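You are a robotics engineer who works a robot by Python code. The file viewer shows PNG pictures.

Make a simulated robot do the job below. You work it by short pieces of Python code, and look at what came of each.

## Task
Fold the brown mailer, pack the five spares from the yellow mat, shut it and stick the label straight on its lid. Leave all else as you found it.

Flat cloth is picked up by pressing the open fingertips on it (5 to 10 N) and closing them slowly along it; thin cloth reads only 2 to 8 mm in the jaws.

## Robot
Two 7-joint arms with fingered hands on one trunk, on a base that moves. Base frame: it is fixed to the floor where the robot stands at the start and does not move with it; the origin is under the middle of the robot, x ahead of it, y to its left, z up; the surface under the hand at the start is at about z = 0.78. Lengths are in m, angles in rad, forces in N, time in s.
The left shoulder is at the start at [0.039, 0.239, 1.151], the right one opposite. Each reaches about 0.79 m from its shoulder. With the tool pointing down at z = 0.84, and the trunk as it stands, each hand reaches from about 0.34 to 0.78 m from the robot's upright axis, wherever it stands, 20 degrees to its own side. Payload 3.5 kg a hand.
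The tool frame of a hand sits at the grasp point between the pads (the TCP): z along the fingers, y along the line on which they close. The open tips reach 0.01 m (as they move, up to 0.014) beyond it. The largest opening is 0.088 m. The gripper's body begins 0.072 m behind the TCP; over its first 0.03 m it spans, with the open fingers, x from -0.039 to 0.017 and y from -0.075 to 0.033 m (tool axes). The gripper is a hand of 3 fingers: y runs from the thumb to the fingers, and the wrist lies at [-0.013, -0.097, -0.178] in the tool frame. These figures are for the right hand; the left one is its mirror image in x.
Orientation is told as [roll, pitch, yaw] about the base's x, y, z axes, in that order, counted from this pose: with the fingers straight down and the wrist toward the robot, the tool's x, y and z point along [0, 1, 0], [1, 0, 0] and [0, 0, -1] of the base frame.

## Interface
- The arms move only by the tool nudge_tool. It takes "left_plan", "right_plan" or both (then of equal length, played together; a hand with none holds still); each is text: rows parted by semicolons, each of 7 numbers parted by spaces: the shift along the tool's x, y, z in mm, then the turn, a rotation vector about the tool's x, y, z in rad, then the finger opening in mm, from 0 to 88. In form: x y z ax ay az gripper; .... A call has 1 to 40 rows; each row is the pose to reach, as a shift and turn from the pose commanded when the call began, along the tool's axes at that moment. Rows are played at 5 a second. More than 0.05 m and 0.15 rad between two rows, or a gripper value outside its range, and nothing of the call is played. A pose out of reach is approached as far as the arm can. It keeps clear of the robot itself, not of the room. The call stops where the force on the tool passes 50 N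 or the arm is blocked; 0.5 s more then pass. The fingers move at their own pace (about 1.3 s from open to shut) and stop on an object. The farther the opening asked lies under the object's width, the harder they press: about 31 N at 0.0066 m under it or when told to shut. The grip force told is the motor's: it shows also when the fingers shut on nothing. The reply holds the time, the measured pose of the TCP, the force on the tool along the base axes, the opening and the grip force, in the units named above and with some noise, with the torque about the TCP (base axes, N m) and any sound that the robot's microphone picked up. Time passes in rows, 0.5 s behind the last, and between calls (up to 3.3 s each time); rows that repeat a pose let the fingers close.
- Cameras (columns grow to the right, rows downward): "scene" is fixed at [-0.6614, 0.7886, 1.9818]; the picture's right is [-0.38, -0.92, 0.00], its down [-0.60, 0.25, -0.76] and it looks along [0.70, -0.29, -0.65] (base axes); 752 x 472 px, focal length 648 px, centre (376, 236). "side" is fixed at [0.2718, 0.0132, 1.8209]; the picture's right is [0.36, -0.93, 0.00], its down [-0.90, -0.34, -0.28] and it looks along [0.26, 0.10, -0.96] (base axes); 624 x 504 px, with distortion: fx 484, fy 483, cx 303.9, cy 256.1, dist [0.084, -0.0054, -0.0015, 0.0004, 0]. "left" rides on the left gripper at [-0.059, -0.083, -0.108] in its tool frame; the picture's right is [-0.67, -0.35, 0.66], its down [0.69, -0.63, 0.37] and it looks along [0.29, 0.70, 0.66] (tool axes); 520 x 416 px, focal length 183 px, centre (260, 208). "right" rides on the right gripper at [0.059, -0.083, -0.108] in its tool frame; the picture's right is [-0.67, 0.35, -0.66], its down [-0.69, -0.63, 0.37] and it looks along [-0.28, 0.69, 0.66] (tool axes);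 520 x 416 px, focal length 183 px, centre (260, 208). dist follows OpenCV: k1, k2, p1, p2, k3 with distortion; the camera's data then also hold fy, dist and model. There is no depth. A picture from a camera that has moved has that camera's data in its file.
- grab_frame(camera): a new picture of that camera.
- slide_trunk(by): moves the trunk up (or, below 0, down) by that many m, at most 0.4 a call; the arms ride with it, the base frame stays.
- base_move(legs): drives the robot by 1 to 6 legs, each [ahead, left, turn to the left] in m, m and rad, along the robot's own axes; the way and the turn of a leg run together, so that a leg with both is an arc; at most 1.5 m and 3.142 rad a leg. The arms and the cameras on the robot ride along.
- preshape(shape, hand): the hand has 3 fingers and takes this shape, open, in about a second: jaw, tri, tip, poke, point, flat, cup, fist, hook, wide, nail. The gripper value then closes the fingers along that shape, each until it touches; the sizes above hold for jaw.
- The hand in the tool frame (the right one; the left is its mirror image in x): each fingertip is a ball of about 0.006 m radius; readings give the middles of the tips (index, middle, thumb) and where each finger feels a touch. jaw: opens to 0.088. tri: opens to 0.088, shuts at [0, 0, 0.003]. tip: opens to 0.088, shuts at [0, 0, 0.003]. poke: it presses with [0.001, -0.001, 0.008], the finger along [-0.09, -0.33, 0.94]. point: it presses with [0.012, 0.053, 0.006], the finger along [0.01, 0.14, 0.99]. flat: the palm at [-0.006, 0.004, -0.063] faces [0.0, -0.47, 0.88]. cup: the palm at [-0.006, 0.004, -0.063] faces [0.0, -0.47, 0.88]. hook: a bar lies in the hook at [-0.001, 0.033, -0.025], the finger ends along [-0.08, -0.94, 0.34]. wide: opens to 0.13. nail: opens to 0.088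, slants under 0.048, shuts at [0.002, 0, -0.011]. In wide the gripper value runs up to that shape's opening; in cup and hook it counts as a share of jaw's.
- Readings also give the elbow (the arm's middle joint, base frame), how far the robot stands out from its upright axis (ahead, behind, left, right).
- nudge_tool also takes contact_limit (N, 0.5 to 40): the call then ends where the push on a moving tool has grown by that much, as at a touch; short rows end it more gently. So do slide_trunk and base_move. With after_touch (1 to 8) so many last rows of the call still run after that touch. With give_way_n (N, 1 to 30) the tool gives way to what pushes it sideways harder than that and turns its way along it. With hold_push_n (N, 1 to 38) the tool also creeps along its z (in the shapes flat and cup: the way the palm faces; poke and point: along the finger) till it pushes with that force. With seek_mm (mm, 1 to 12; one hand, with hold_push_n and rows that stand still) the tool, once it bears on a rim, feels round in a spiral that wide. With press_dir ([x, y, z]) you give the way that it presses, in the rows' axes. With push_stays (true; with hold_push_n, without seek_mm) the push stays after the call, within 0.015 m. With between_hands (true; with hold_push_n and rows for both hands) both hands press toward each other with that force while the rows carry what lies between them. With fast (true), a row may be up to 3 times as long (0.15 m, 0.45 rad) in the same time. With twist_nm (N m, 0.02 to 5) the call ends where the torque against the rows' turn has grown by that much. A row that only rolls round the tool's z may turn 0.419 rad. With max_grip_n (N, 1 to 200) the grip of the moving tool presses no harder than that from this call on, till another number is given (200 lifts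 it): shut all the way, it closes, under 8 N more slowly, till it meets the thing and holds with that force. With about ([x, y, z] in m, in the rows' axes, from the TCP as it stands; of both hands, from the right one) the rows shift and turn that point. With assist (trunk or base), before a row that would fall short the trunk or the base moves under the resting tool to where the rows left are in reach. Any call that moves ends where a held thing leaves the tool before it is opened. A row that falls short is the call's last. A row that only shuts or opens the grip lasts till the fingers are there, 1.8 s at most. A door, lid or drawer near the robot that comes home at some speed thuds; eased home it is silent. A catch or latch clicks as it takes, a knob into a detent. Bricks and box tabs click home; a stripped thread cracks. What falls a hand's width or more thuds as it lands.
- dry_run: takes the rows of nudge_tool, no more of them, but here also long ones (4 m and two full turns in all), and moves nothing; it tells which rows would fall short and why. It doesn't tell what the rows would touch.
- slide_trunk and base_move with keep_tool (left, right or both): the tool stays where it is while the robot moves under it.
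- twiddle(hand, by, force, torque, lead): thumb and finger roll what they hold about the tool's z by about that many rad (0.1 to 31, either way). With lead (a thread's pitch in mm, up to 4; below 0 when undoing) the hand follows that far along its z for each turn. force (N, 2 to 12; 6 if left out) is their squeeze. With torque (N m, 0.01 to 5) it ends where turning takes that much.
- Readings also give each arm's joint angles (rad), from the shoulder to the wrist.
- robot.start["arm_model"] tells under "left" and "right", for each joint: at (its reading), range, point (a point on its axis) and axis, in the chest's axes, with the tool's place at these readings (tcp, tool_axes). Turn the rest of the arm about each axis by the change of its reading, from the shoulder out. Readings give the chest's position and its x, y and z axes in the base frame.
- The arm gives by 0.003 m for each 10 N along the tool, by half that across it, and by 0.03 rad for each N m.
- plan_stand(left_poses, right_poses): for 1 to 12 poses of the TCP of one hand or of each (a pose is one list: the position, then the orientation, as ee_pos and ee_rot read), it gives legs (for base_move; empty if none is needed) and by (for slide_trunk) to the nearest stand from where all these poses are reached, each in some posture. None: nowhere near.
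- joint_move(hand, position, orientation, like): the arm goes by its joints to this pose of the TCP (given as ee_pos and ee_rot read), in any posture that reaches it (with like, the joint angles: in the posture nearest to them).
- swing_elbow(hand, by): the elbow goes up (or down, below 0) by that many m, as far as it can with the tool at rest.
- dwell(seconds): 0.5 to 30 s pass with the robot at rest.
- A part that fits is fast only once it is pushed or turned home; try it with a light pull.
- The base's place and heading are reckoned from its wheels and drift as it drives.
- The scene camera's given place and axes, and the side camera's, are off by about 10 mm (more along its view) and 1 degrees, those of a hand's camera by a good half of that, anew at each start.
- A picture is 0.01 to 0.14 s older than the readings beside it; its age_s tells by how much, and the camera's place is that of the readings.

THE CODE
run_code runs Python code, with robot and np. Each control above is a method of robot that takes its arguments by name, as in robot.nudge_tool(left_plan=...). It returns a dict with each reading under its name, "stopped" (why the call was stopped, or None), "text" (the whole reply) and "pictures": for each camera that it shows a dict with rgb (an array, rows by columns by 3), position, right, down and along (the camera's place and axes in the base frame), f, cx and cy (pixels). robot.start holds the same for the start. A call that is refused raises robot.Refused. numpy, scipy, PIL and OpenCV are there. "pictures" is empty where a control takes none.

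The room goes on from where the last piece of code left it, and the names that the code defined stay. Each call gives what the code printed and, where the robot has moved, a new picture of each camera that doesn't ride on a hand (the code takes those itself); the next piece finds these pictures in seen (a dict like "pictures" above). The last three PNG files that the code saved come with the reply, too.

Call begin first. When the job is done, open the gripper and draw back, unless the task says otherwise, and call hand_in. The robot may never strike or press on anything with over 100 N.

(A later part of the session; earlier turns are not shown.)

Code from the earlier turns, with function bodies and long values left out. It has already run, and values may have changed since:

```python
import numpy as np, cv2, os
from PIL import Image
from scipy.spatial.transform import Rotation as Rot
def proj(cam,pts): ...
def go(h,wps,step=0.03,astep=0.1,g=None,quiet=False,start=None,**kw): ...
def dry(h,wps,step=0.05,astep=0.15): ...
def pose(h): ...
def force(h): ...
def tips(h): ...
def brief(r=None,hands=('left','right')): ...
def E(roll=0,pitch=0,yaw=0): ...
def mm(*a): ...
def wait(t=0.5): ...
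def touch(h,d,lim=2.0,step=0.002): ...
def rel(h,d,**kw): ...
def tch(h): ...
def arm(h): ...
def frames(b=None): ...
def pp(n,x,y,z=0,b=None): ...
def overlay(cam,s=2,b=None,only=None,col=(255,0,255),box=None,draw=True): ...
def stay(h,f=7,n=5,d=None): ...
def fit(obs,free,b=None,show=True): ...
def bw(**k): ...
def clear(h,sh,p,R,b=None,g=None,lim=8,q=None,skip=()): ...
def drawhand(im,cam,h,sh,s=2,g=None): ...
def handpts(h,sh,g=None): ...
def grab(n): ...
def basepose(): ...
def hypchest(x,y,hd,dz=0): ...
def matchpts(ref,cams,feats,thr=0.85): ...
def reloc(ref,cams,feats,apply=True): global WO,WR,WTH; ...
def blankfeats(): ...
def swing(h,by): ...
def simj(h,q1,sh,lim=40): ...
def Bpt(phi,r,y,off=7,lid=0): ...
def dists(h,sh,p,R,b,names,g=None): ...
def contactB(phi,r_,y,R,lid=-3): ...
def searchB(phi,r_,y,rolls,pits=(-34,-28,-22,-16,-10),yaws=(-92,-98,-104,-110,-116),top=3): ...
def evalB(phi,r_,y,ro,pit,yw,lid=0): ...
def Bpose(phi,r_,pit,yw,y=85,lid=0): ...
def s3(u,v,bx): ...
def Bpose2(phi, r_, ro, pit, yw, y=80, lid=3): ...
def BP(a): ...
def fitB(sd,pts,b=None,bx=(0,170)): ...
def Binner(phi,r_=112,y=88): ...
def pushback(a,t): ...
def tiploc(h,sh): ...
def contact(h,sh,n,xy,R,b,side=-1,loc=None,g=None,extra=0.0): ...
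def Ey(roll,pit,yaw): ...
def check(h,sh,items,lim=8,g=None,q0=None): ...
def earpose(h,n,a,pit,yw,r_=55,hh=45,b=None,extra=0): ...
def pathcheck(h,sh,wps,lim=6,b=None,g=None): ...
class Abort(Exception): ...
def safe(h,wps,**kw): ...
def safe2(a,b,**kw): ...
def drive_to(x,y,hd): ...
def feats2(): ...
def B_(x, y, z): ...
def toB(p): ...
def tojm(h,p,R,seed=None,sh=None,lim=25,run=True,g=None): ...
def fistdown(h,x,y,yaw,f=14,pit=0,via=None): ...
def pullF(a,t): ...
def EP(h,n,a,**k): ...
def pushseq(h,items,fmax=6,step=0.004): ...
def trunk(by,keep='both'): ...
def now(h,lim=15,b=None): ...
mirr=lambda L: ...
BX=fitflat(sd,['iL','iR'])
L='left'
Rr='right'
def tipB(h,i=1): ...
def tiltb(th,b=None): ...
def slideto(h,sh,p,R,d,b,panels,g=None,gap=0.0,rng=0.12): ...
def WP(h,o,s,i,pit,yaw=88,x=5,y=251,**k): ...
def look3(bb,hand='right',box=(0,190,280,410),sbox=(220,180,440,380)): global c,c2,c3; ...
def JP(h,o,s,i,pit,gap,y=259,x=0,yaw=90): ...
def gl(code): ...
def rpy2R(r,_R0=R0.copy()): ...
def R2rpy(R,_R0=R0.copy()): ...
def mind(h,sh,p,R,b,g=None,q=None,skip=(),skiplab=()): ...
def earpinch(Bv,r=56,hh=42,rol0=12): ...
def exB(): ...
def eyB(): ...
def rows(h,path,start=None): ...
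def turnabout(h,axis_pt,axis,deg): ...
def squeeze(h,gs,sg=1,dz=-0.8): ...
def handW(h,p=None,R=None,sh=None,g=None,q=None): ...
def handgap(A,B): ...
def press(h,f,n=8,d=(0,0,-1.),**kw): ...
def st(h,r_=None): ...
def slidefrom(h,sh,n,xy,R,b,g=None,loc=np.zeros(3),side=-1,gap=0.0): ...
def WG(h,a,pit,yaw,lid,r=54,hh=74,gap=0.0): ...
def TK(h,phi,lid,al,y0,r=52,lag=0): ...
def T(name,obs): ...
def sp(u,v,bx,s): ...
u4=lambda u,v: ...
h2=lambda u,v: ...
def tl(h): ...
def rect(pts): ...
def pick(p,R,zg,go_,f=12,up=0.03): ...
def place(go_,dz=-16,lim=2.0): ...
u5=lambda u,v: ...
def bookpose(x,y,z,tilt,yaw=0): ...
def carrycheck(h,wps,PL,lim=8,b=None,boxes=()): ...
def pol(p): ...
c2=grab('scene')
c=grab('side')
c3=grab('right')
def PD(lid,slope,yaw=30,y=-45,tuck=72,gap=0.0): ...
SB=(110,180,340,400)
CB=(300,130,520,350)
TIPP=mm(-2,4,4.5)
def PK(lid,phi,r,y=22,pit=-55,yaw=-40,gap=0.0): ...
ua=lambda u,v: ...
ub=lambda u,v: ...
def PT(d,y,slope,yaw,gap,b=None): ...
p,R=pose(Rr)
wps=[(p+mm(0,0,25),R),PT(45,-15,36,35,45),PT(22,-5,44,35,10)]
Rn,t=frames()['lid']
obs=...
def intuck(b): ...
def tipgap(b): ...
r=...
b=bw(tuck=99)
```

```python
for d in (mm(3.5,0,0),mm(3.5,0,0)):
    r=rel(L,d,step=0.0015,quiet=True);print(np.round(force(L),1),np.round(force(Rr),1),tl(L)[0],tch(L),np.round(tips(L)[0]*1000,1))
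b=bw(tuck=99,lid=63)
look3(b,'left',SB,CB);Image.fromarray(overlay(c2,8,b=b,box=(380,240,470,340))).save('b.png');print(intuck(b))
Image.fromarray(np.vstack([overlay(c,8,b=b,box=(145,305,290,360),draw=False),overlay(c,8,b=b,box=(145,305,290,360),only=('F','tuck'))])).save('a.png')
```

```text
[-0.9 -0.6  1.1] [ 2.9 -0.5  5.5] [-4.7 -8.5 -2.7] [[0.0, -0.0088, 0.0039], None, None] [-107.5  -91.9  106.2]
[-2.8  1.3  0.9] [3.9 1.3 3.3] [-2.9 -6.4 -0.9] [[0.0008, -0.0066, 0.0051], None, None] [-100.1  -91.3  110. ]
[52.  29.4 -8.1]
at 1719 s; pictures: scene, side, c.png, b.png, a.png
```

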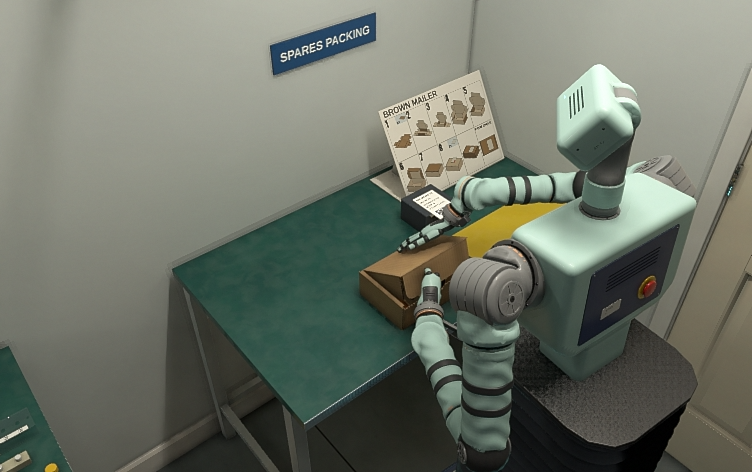

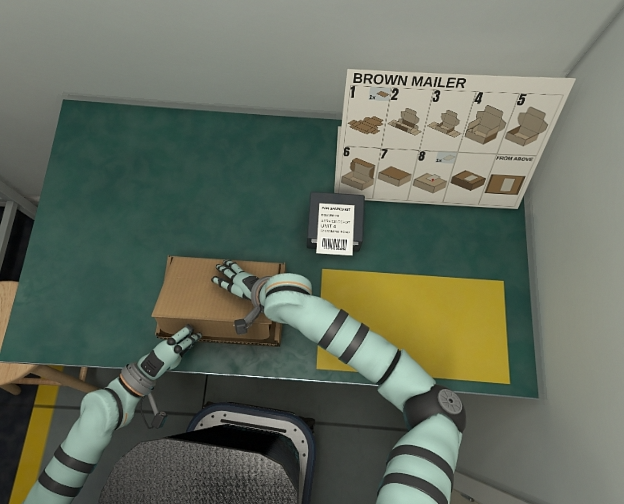

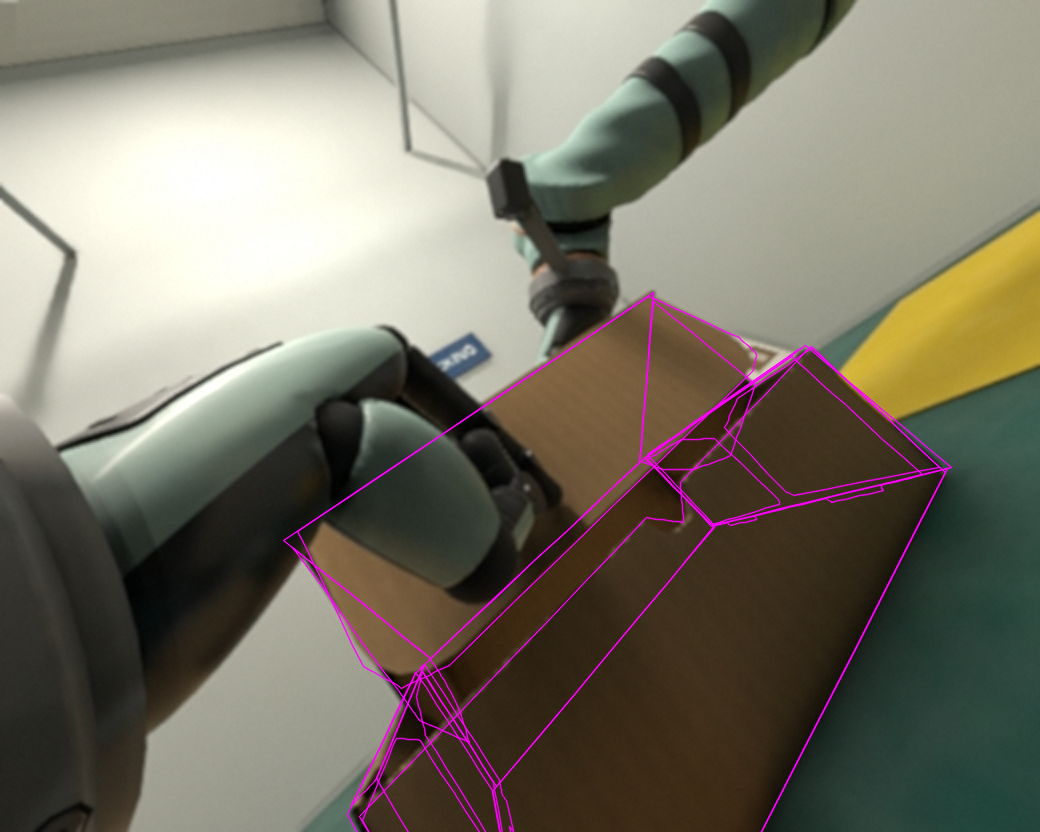

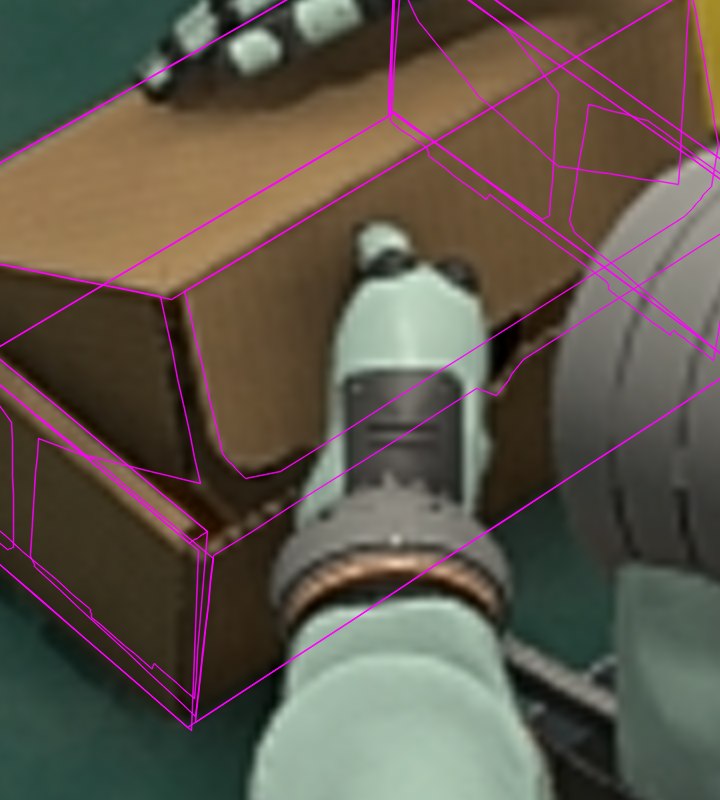

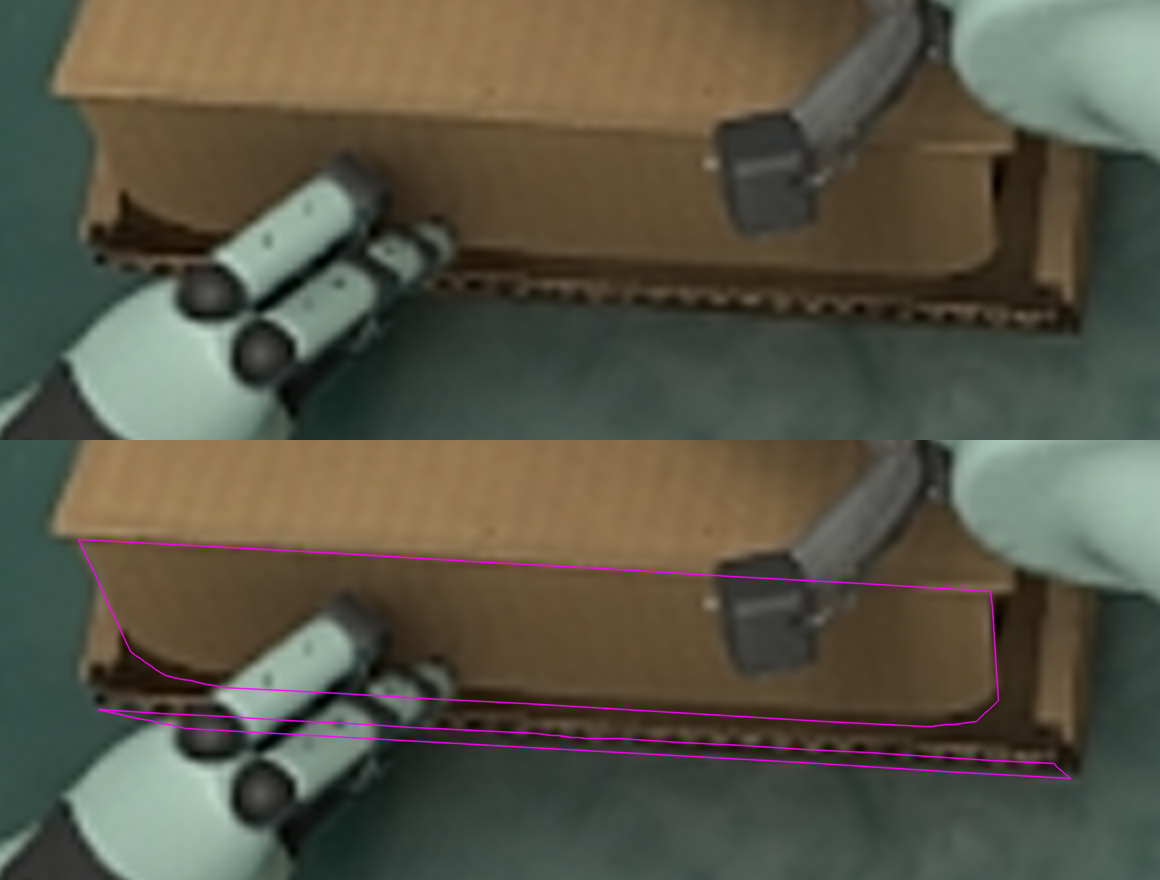

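```python
for d in (mm(0,0,-8),mm(0,0,-8)):
    r=rel(L,d,step=0.002,quiet=True);print(np.round(force(L),1),np.round(force(Rr),1),tl(L)[0],tch(L),np.round(tips(L)[0]*1000,1))
b=bw(tuck=100,lid=68)
look3(b,'left',SB,CB);Image.fromarray(overlay(c2,8,b=b,box=(380,240,470,340))).save('b.png');print(intuck(b),tipgap(b))
Image.fromarray(np.vstack([overlay(c,8,b=b,box=(145,305,290,360),draw=False),overlay(c,8,b=b,box=(145,305,290,360),only=('F','tuck'))])).save('a.png')
```

```text
[-3.  -0.6  1.3] [3.5 0.8 4.3] [-2.9 -5.3 -1. ] [[0.0007, -0.0063, 0.0056], None, None] [-99.2 -92.8 102.7]
[-3.   0.1  0.7] [4.3 0.8 5.9] [-4.4 -8.8 -2.4] [[0.0007, -0.0093, 0.0044], [0.0137, 0.0281, -0.0198], None] [-102.3  -91.2   91.5]
[55.8 29.5 -8.3] [ 7.2  0.  -5. ]
at 1722 s; pictures: scene, side, c.png, b.png, a.png
```

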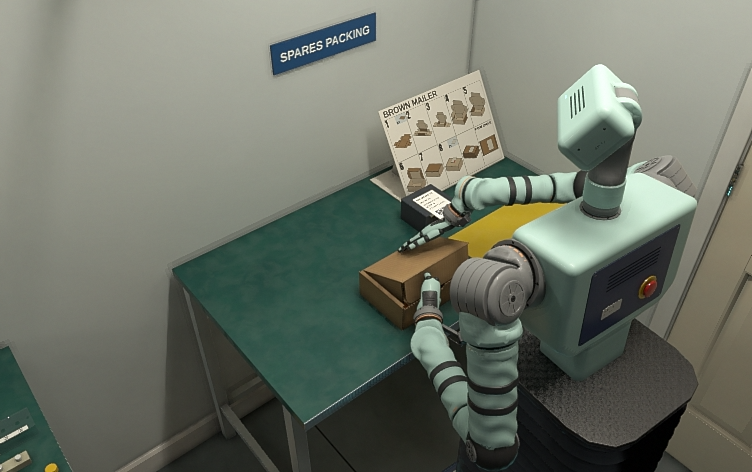

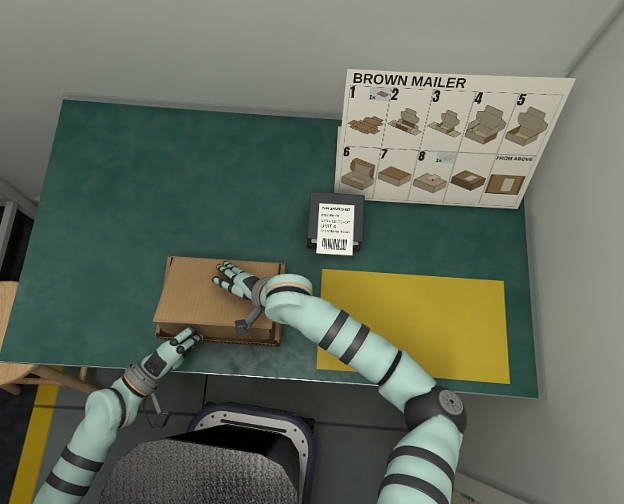

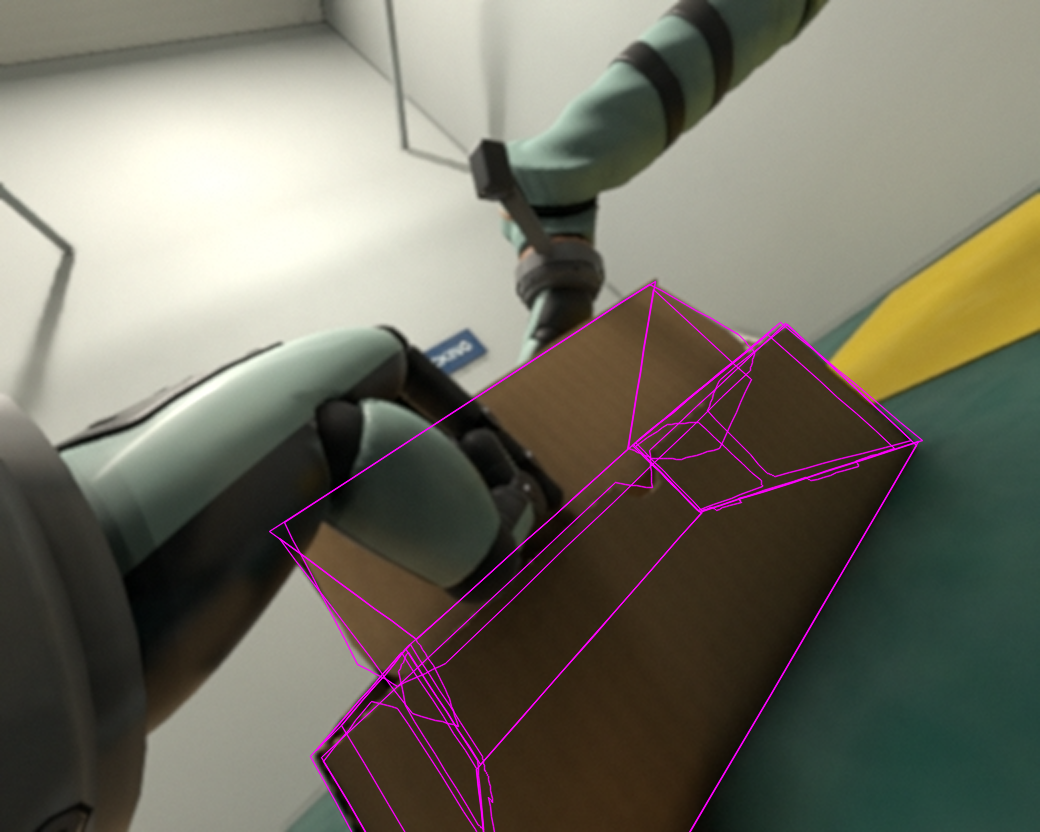

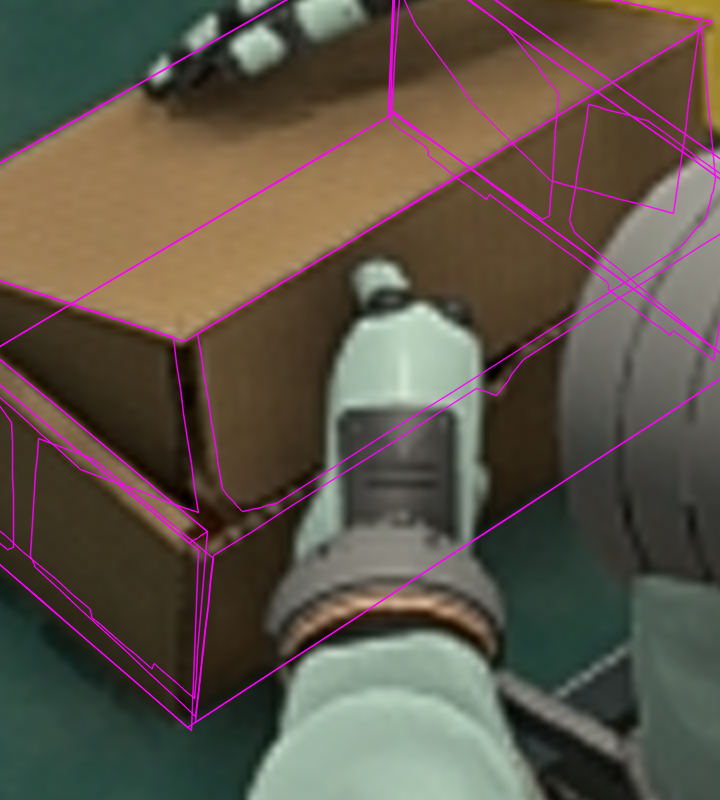

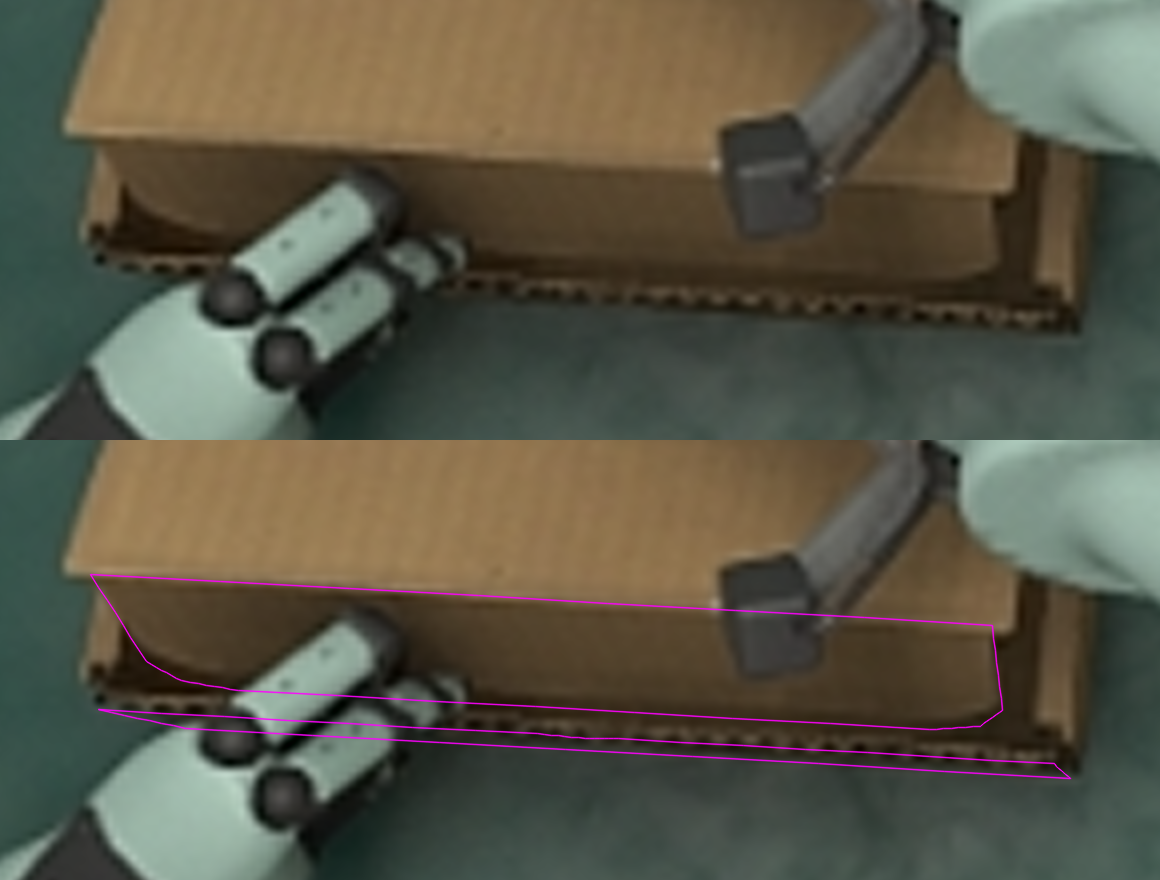

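```python
r=rel(L,mm(0,0,-3),step=0.002,quiet=True);print(np.round(force(L),1),tch(L))
BX.update(lid=69,tuck=100)
def inlid(b=None): Rn,t=frames(b)['lid'];return np.round((tips(Rr)-t)@Rn*1000-np.array([160.5,0,0]),1).tolist()
print(inlid(),tl(Rr).tolist())
p,R=pose(Rr);dn=[float(x) for x in R.T@np.array([0,0,-1.])]
r=go(Rr,[(p+mm(-32,0,12),R)],step=0.0015,hold_push_n=5,press_dir=dn,push_stays=True);print(np.round(force(L),1),tch(L),tch(Rr),inlid())
b=bw(tuck=100,lid=70)
look3(b,'left',SB,CB);Image.fromarray(overlay(c2,8,b=b,box=(380,240,470,340))).save('b.png')
```

```text
[-4.9 -1.2  0.8] [[0.0012, -0.0074, 0.0051], [0.014, 0.029, -0.0214], None]
[[33.3, 8.6, -13.1], [17.6, -2.3, -6.2], [76.5, 5.7, -29.7]] [[10.2, 81.3, -20.6], [-8.6, 87.7, -16.2], [34.6, 46.5, -39.2]]
right p [ -62.  -157.9  100.9] rpy [23.4  8.2 30.9] F [ 9.2 -0.5  8.1] w 0.0002 gf 0.1
[-6.2 -1.2 -0.9] [[0.002, -0.0059, 0.0056], [0.0138, 0.0271, -0.0221], None] [None, [-0.0084, 0.0891, -0.015], None] [[63.4, 6.2, -7.9], [45.8, -5.0, -1.8], [106.8, 3.5, -24.0]]
at 1728 s; pictures: scene, side, a.png, c.png, b.png
```

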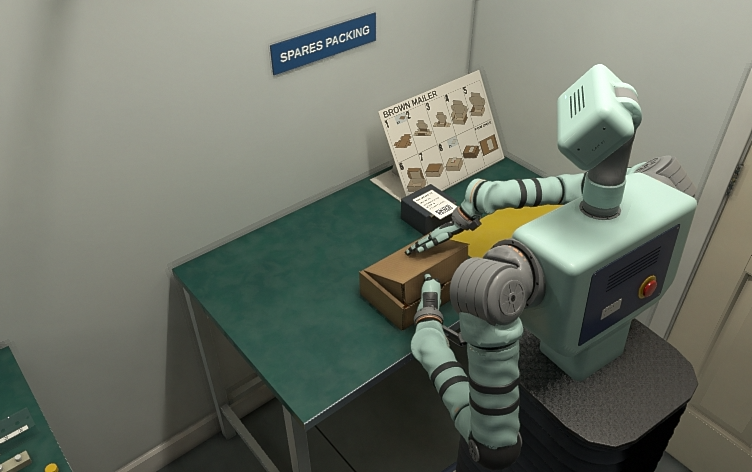

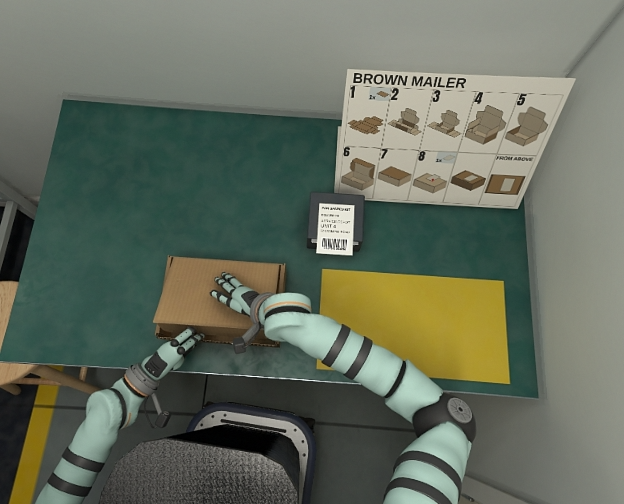

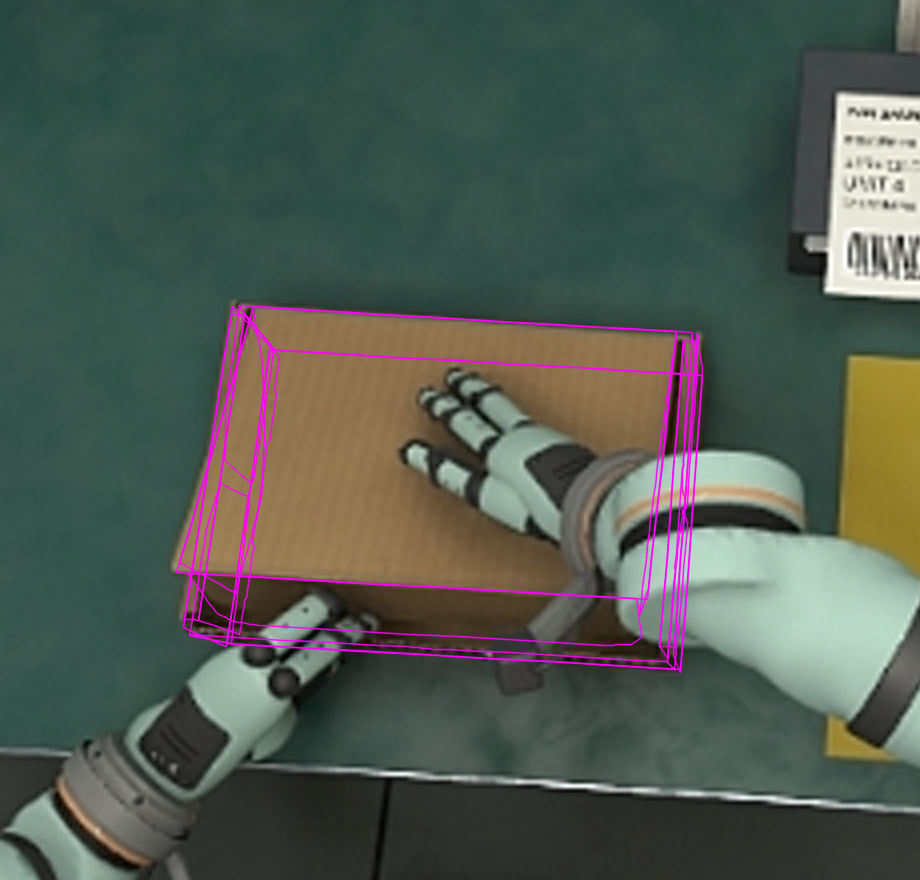

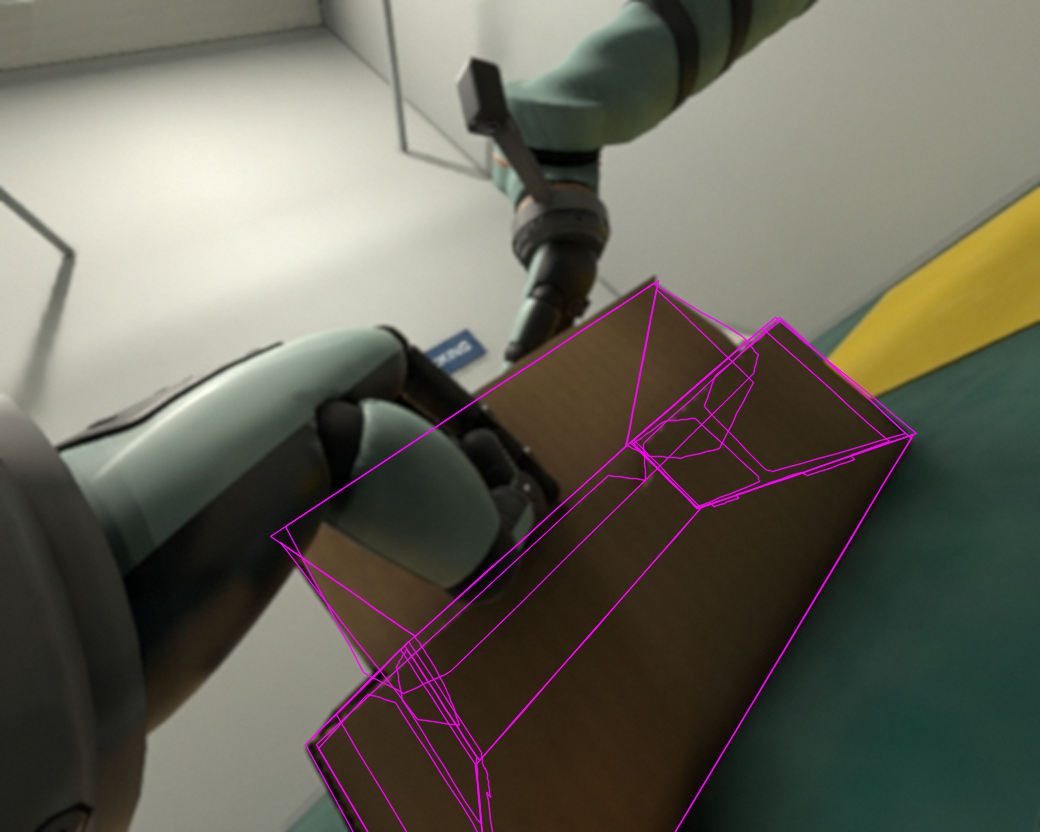

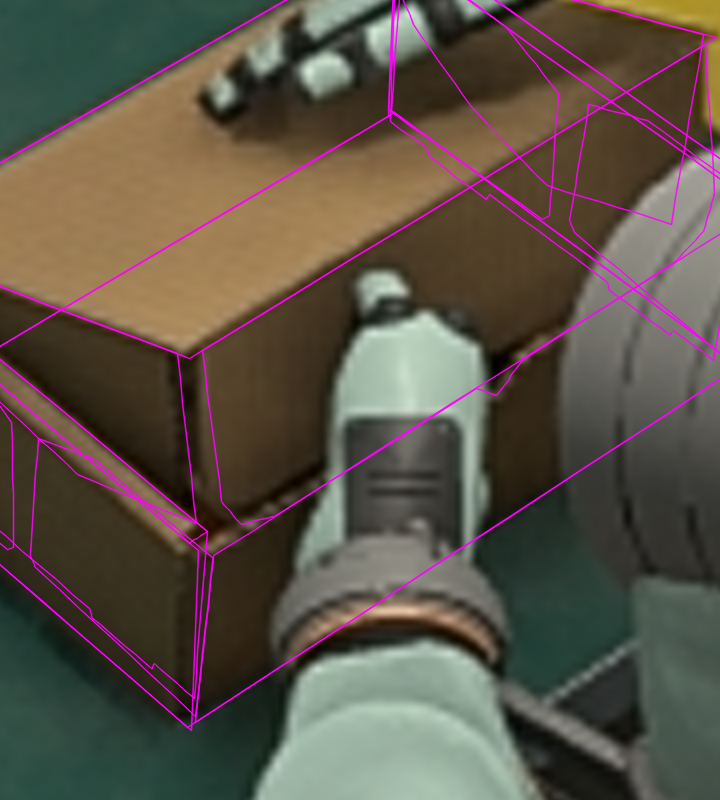

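```python
p,R=pose(Rr)
r=go(Rr,[(p+mm(2.5,0,0),R)],step=0.0006,hold_push_n=5,press_dir=dn,push_stays=True);print(np.round(force(L),1))
r=rel(L,mm(-6,0,1),step=0.0015,quiet=True);print(np.round(force(L),1),np.round(force(Rr),1),tch(L))
r=rel(L,mm(-20,8,4),step=0.004,quiet=True);print(np.round(force(L),1),np.round(force(Rr),1),tch(L),inlid())
b=bw(tuck=97,lid=72)
look3(b,'left',SB,CB);Image.fromarray(overlay(c2,8,b=b,box=(380,240,470,340))).save('b.png')
```

```text
right p [ -57.7 -157.5  104.2] rpy [23.4  8.3 30.9] F [ 8.5 -0.5  6.9] w 0.0002 gf 0.1
[-5.5  0.1 -1.4]
[-1.5 -0.2  0.2] [ 4.1 -0.2  3.7] [[0.0008, -0.0069, 0.0045], None, None]
[ 0.9 -1.  -0.1] [ 1.  -1.6  4.7] None [[63.5, 9.0, -6.1], [48.1, -2.0, 1.7], [106.8, 6.1, -22.7]]
at 1732 s; pictures: scene, side, a.png, c.png, b.png
```

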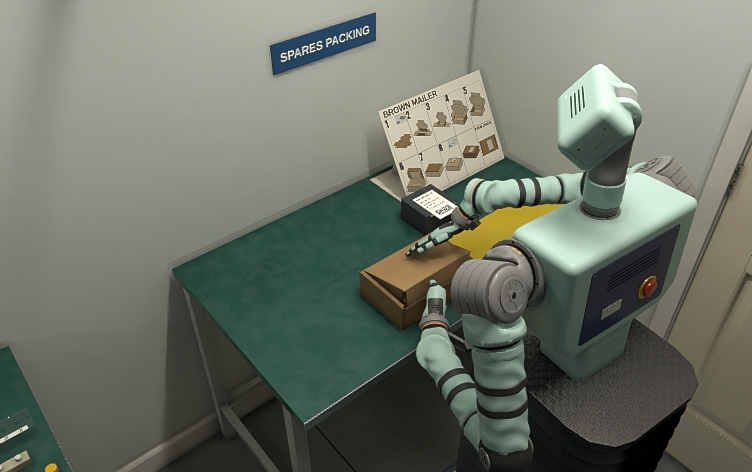

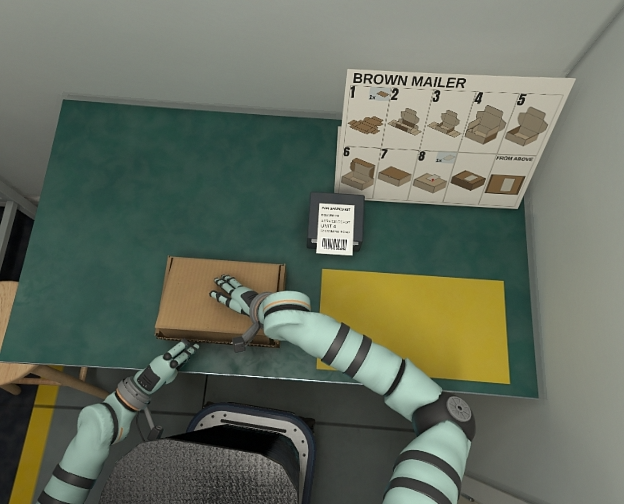

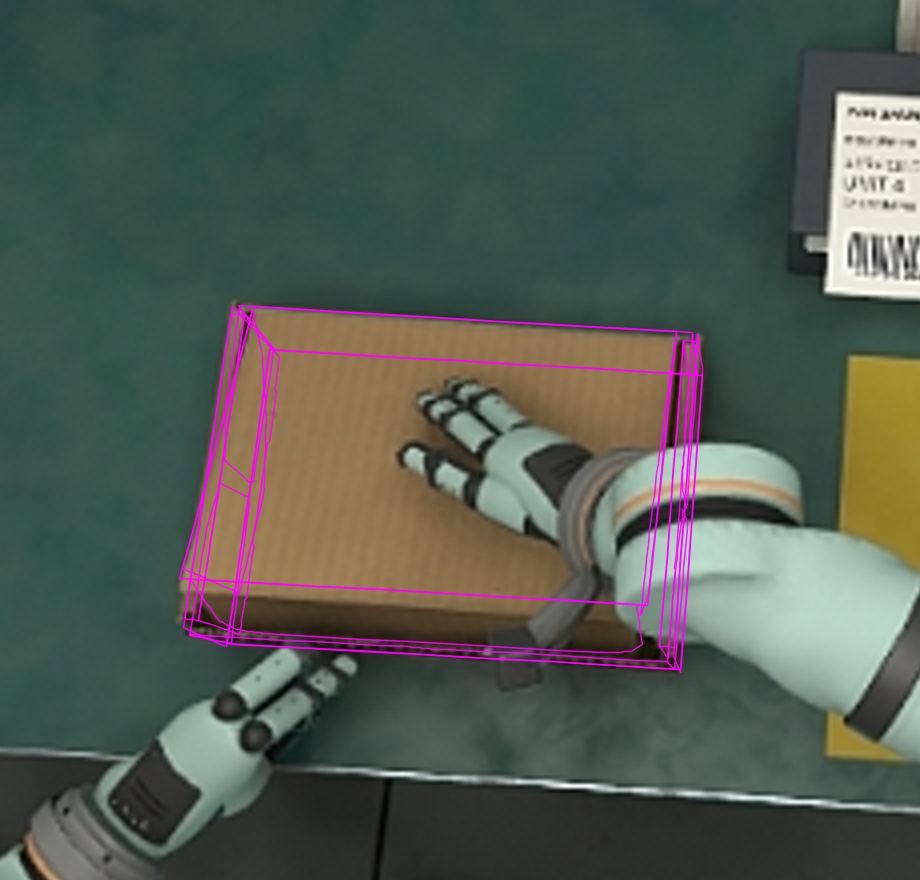

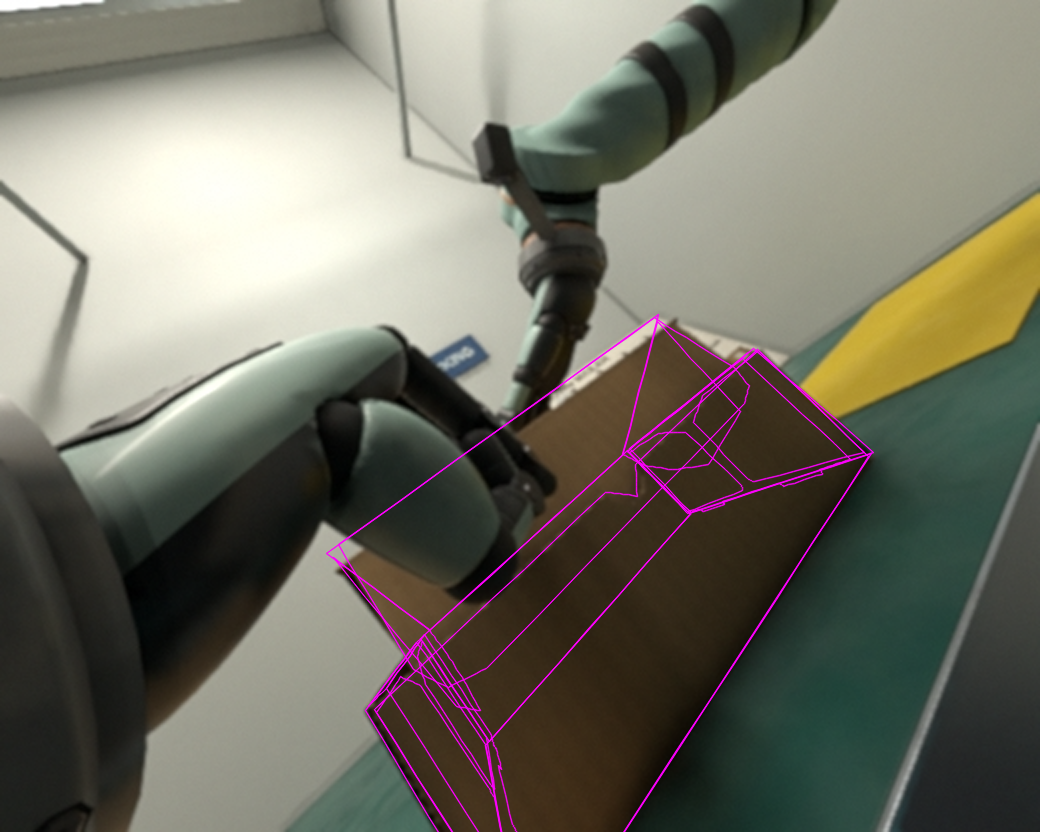

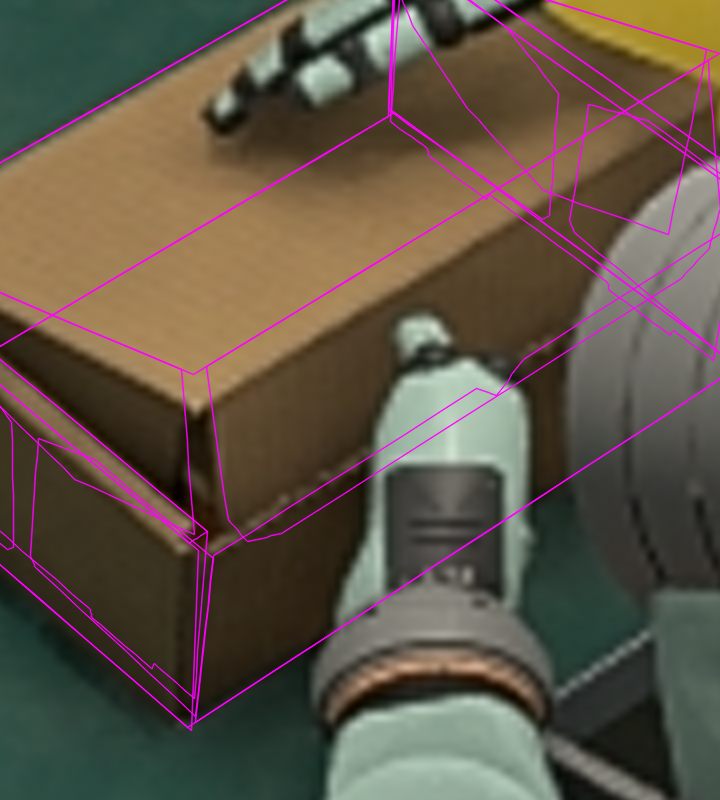

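```python
import inspect
SB=(110,180,340,400); CB=(300,130,520,350)
b=bw(lid=77,tuck=100)
look3(b,'left',SB,CB);brief()
```

```text
left p [-121.   -84.7   99.7] rpy [  0.1 -57.9 -39.7] F [ 0.9 -1.  -0.1] w 0.0 gf 0.0
right p [ -62.6 -155.9  100.4] rpy [23.5  8.9 31.5] F [ 1.  -1.6  4.7] w 0.0002 gf 0.0
at 1732 s; pictures: a.png, b.png, c.png
```

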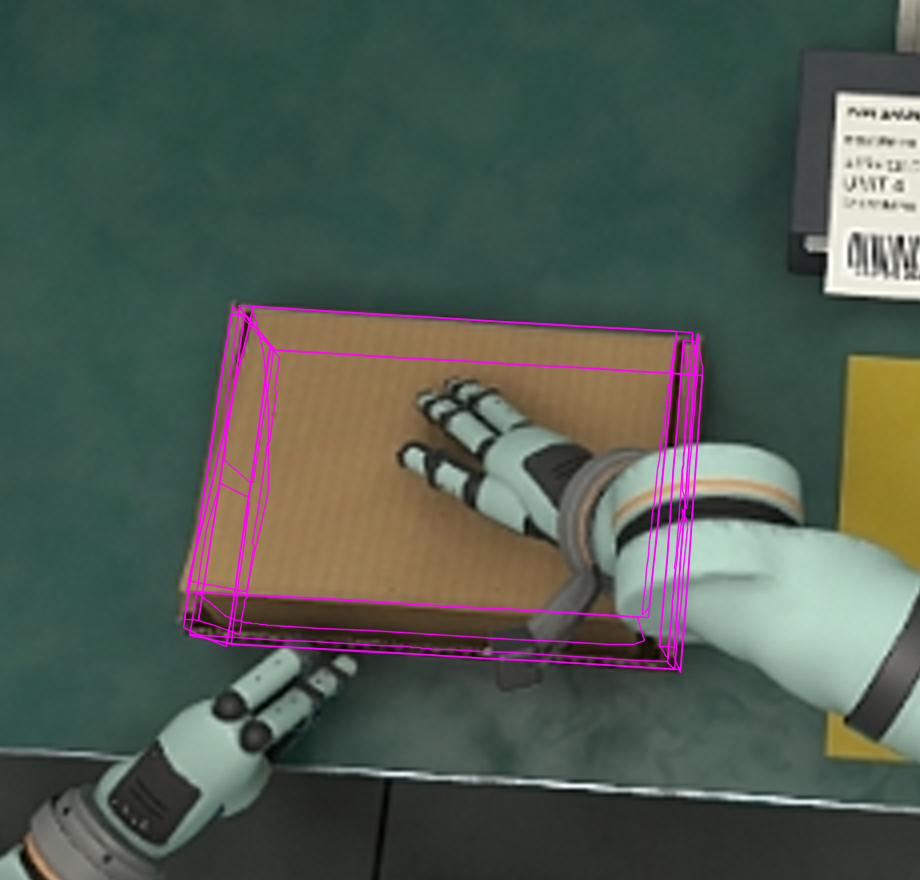

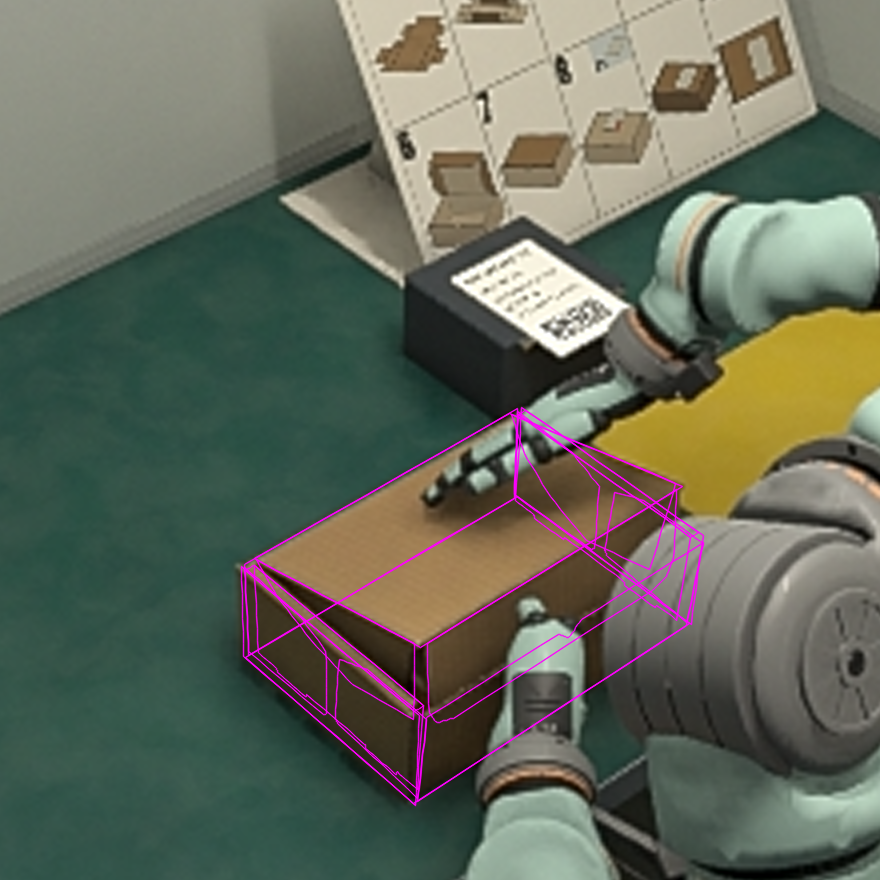

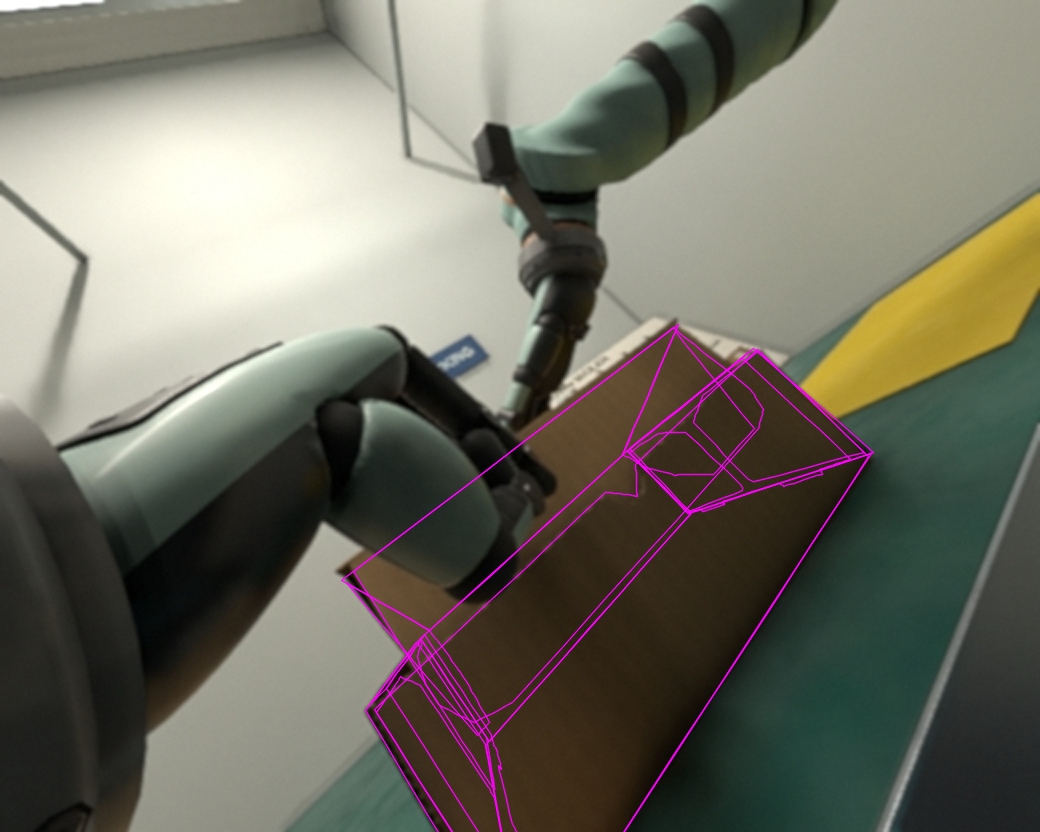

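```python
def PL_(lid,d=140,y=25,pit=-35,yaw=-45,gap=0.0):
    b=bw(lid=lid,tuck=95);Rn,t=frames(b)['lid'];tip=t+Rn@mm(160.5+d,y,-(1.5+6.5+gap));R=Ey(0,pit,yaw)
    return (tip-R@TIPP,R)
p,R=pose(L)
wps=[(p+mm(-10,5,55),R),PL_(77,gap=25),PL_(77,gap=3)]
print(pathcheck(L,'poke',wps,lim=6,b=bw(lid=77,tuck=100)))
print(dry(L,wps+[PL_(92)]))
Wr,rr,lr=handW(Rr)
for w_ in wps+[PL_(85),PL_(92)]:
    Wl,rl,ll=handW(L,w_[0],w_[1],'poke');D=np.linalg.norm(Wl[:,None]-Wr[None],axis=2)-rl[:,None]-rr[None];i,j=np.unravel_index(D.argmin(),D.shape);print(np.round(w_[0]*1000),round(D.min()*1000),ll[i],lr[j])
print(toB(tips(Rr)),toB(tips(L)))
```

```text
  ! [-71. -90. 128.] index2~lid:3 thumb1~lid:5 thumb1~tuck:5 thumb2~lid:5 thumb2~tuck:5
1
every row is in reach
left fingertips at the last pose, as now bent (base frame): [[0.338, 0.245, 0.866], [0.318, 0.266, 0.9], [0.316, 0.253, 0.896]]
[-131.  -80.  155.] 96 index2 thumb1
[-65. -90. 149.] 35 index2 thumb2
[-71. -90. 128.] 32 middle0 thumb2
[-76. -90. 106.] 34 middle0 thumb2
[-78. -90.  89.] 40 middle0 thumb2
[[ 27.2   9.  110.4]
 [ 38.5  -2.   97.3]
 [ -6.4   6.1 142.3]] [[-101.2   32.6   97.7]
 [-125.    65.   118.3]
 [-128.9   51.4  117.2]]
at 1732 s; pictures: scene, side
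```

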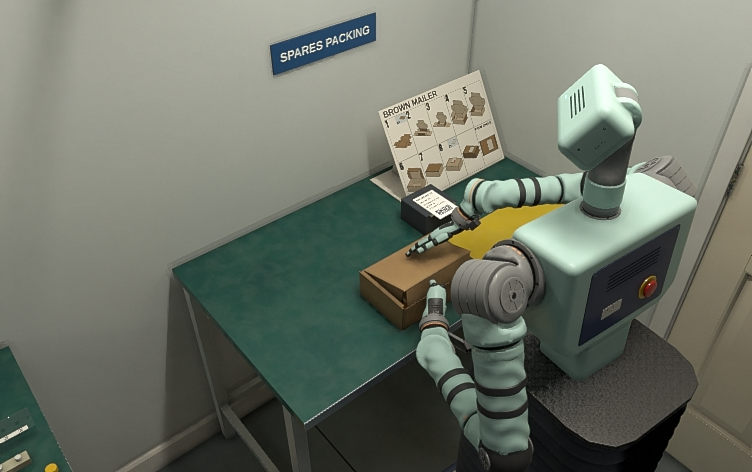

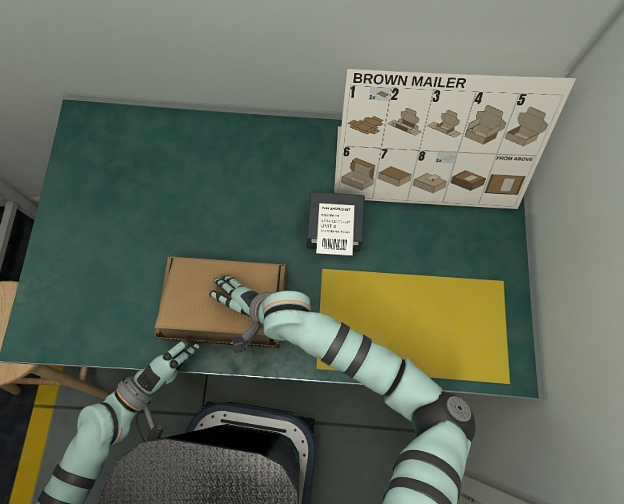

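```python
kw=dict(pit=-25,yaw=-45,y=25)
p,R=pose(L)
wps=[(p+mm(-10,5,55),R),PL_(77,gap=25,**kw),PL_(77,gap=4,**kw)]
print(pathcheck(L,'poke',wps,lim=3,b=bw(lid=77,tuck=100)));t_=dry(L,wps+[PL_(92,**kw)]);print(t_[:200])
assert 'every row' in t_
safe(L,wps,step=0.015)
pushseq(L,[(a,PL_(a,**kw)) for a in (78,80,82,84)],fmax=7)
look3(bw(lid=84,tuck=95),'left',SB,CB);brief()
```

```text
0
every row is in reach
left fingertips at the last pose, as now bent (base frame): [[0.338, 0.245, 0.867], [0.323, 0.263, 0.905], [0.321, 0.251, 0.9]]
left p [-69.4 -89.7 128.5] rpy [ -0.2 -25.  -44.3] F [-0.   0.6  0.4] w 0.0 gf 0.1
78 [0.8 0.3 1.2] [0.7 0.1 6.1] None
80 [ 0.1 -0.6 -0.5] [ 1.2 -0.2  5.9] None
82 [-0.6 -0.1  0.1] [1.6 1.3 1.1] None
84 [ 0.7 -0.3  0.4] [-0.9 -1.9  3.9] None
left p [-78.  -89.  110.5] rpy [  0.2 -25.  -44.4] F [ 0.7 -0.3  0.4] w 0.0 gf 0.1
right p [ -63.9 -156.    93.1] rpy [23.7  9.2 31.7] F [-0.9 -1.9  3.9] w 0.0002 gf 0.1
at 1739 s; pictures: scene, side, a.png, b.png, c.png
```

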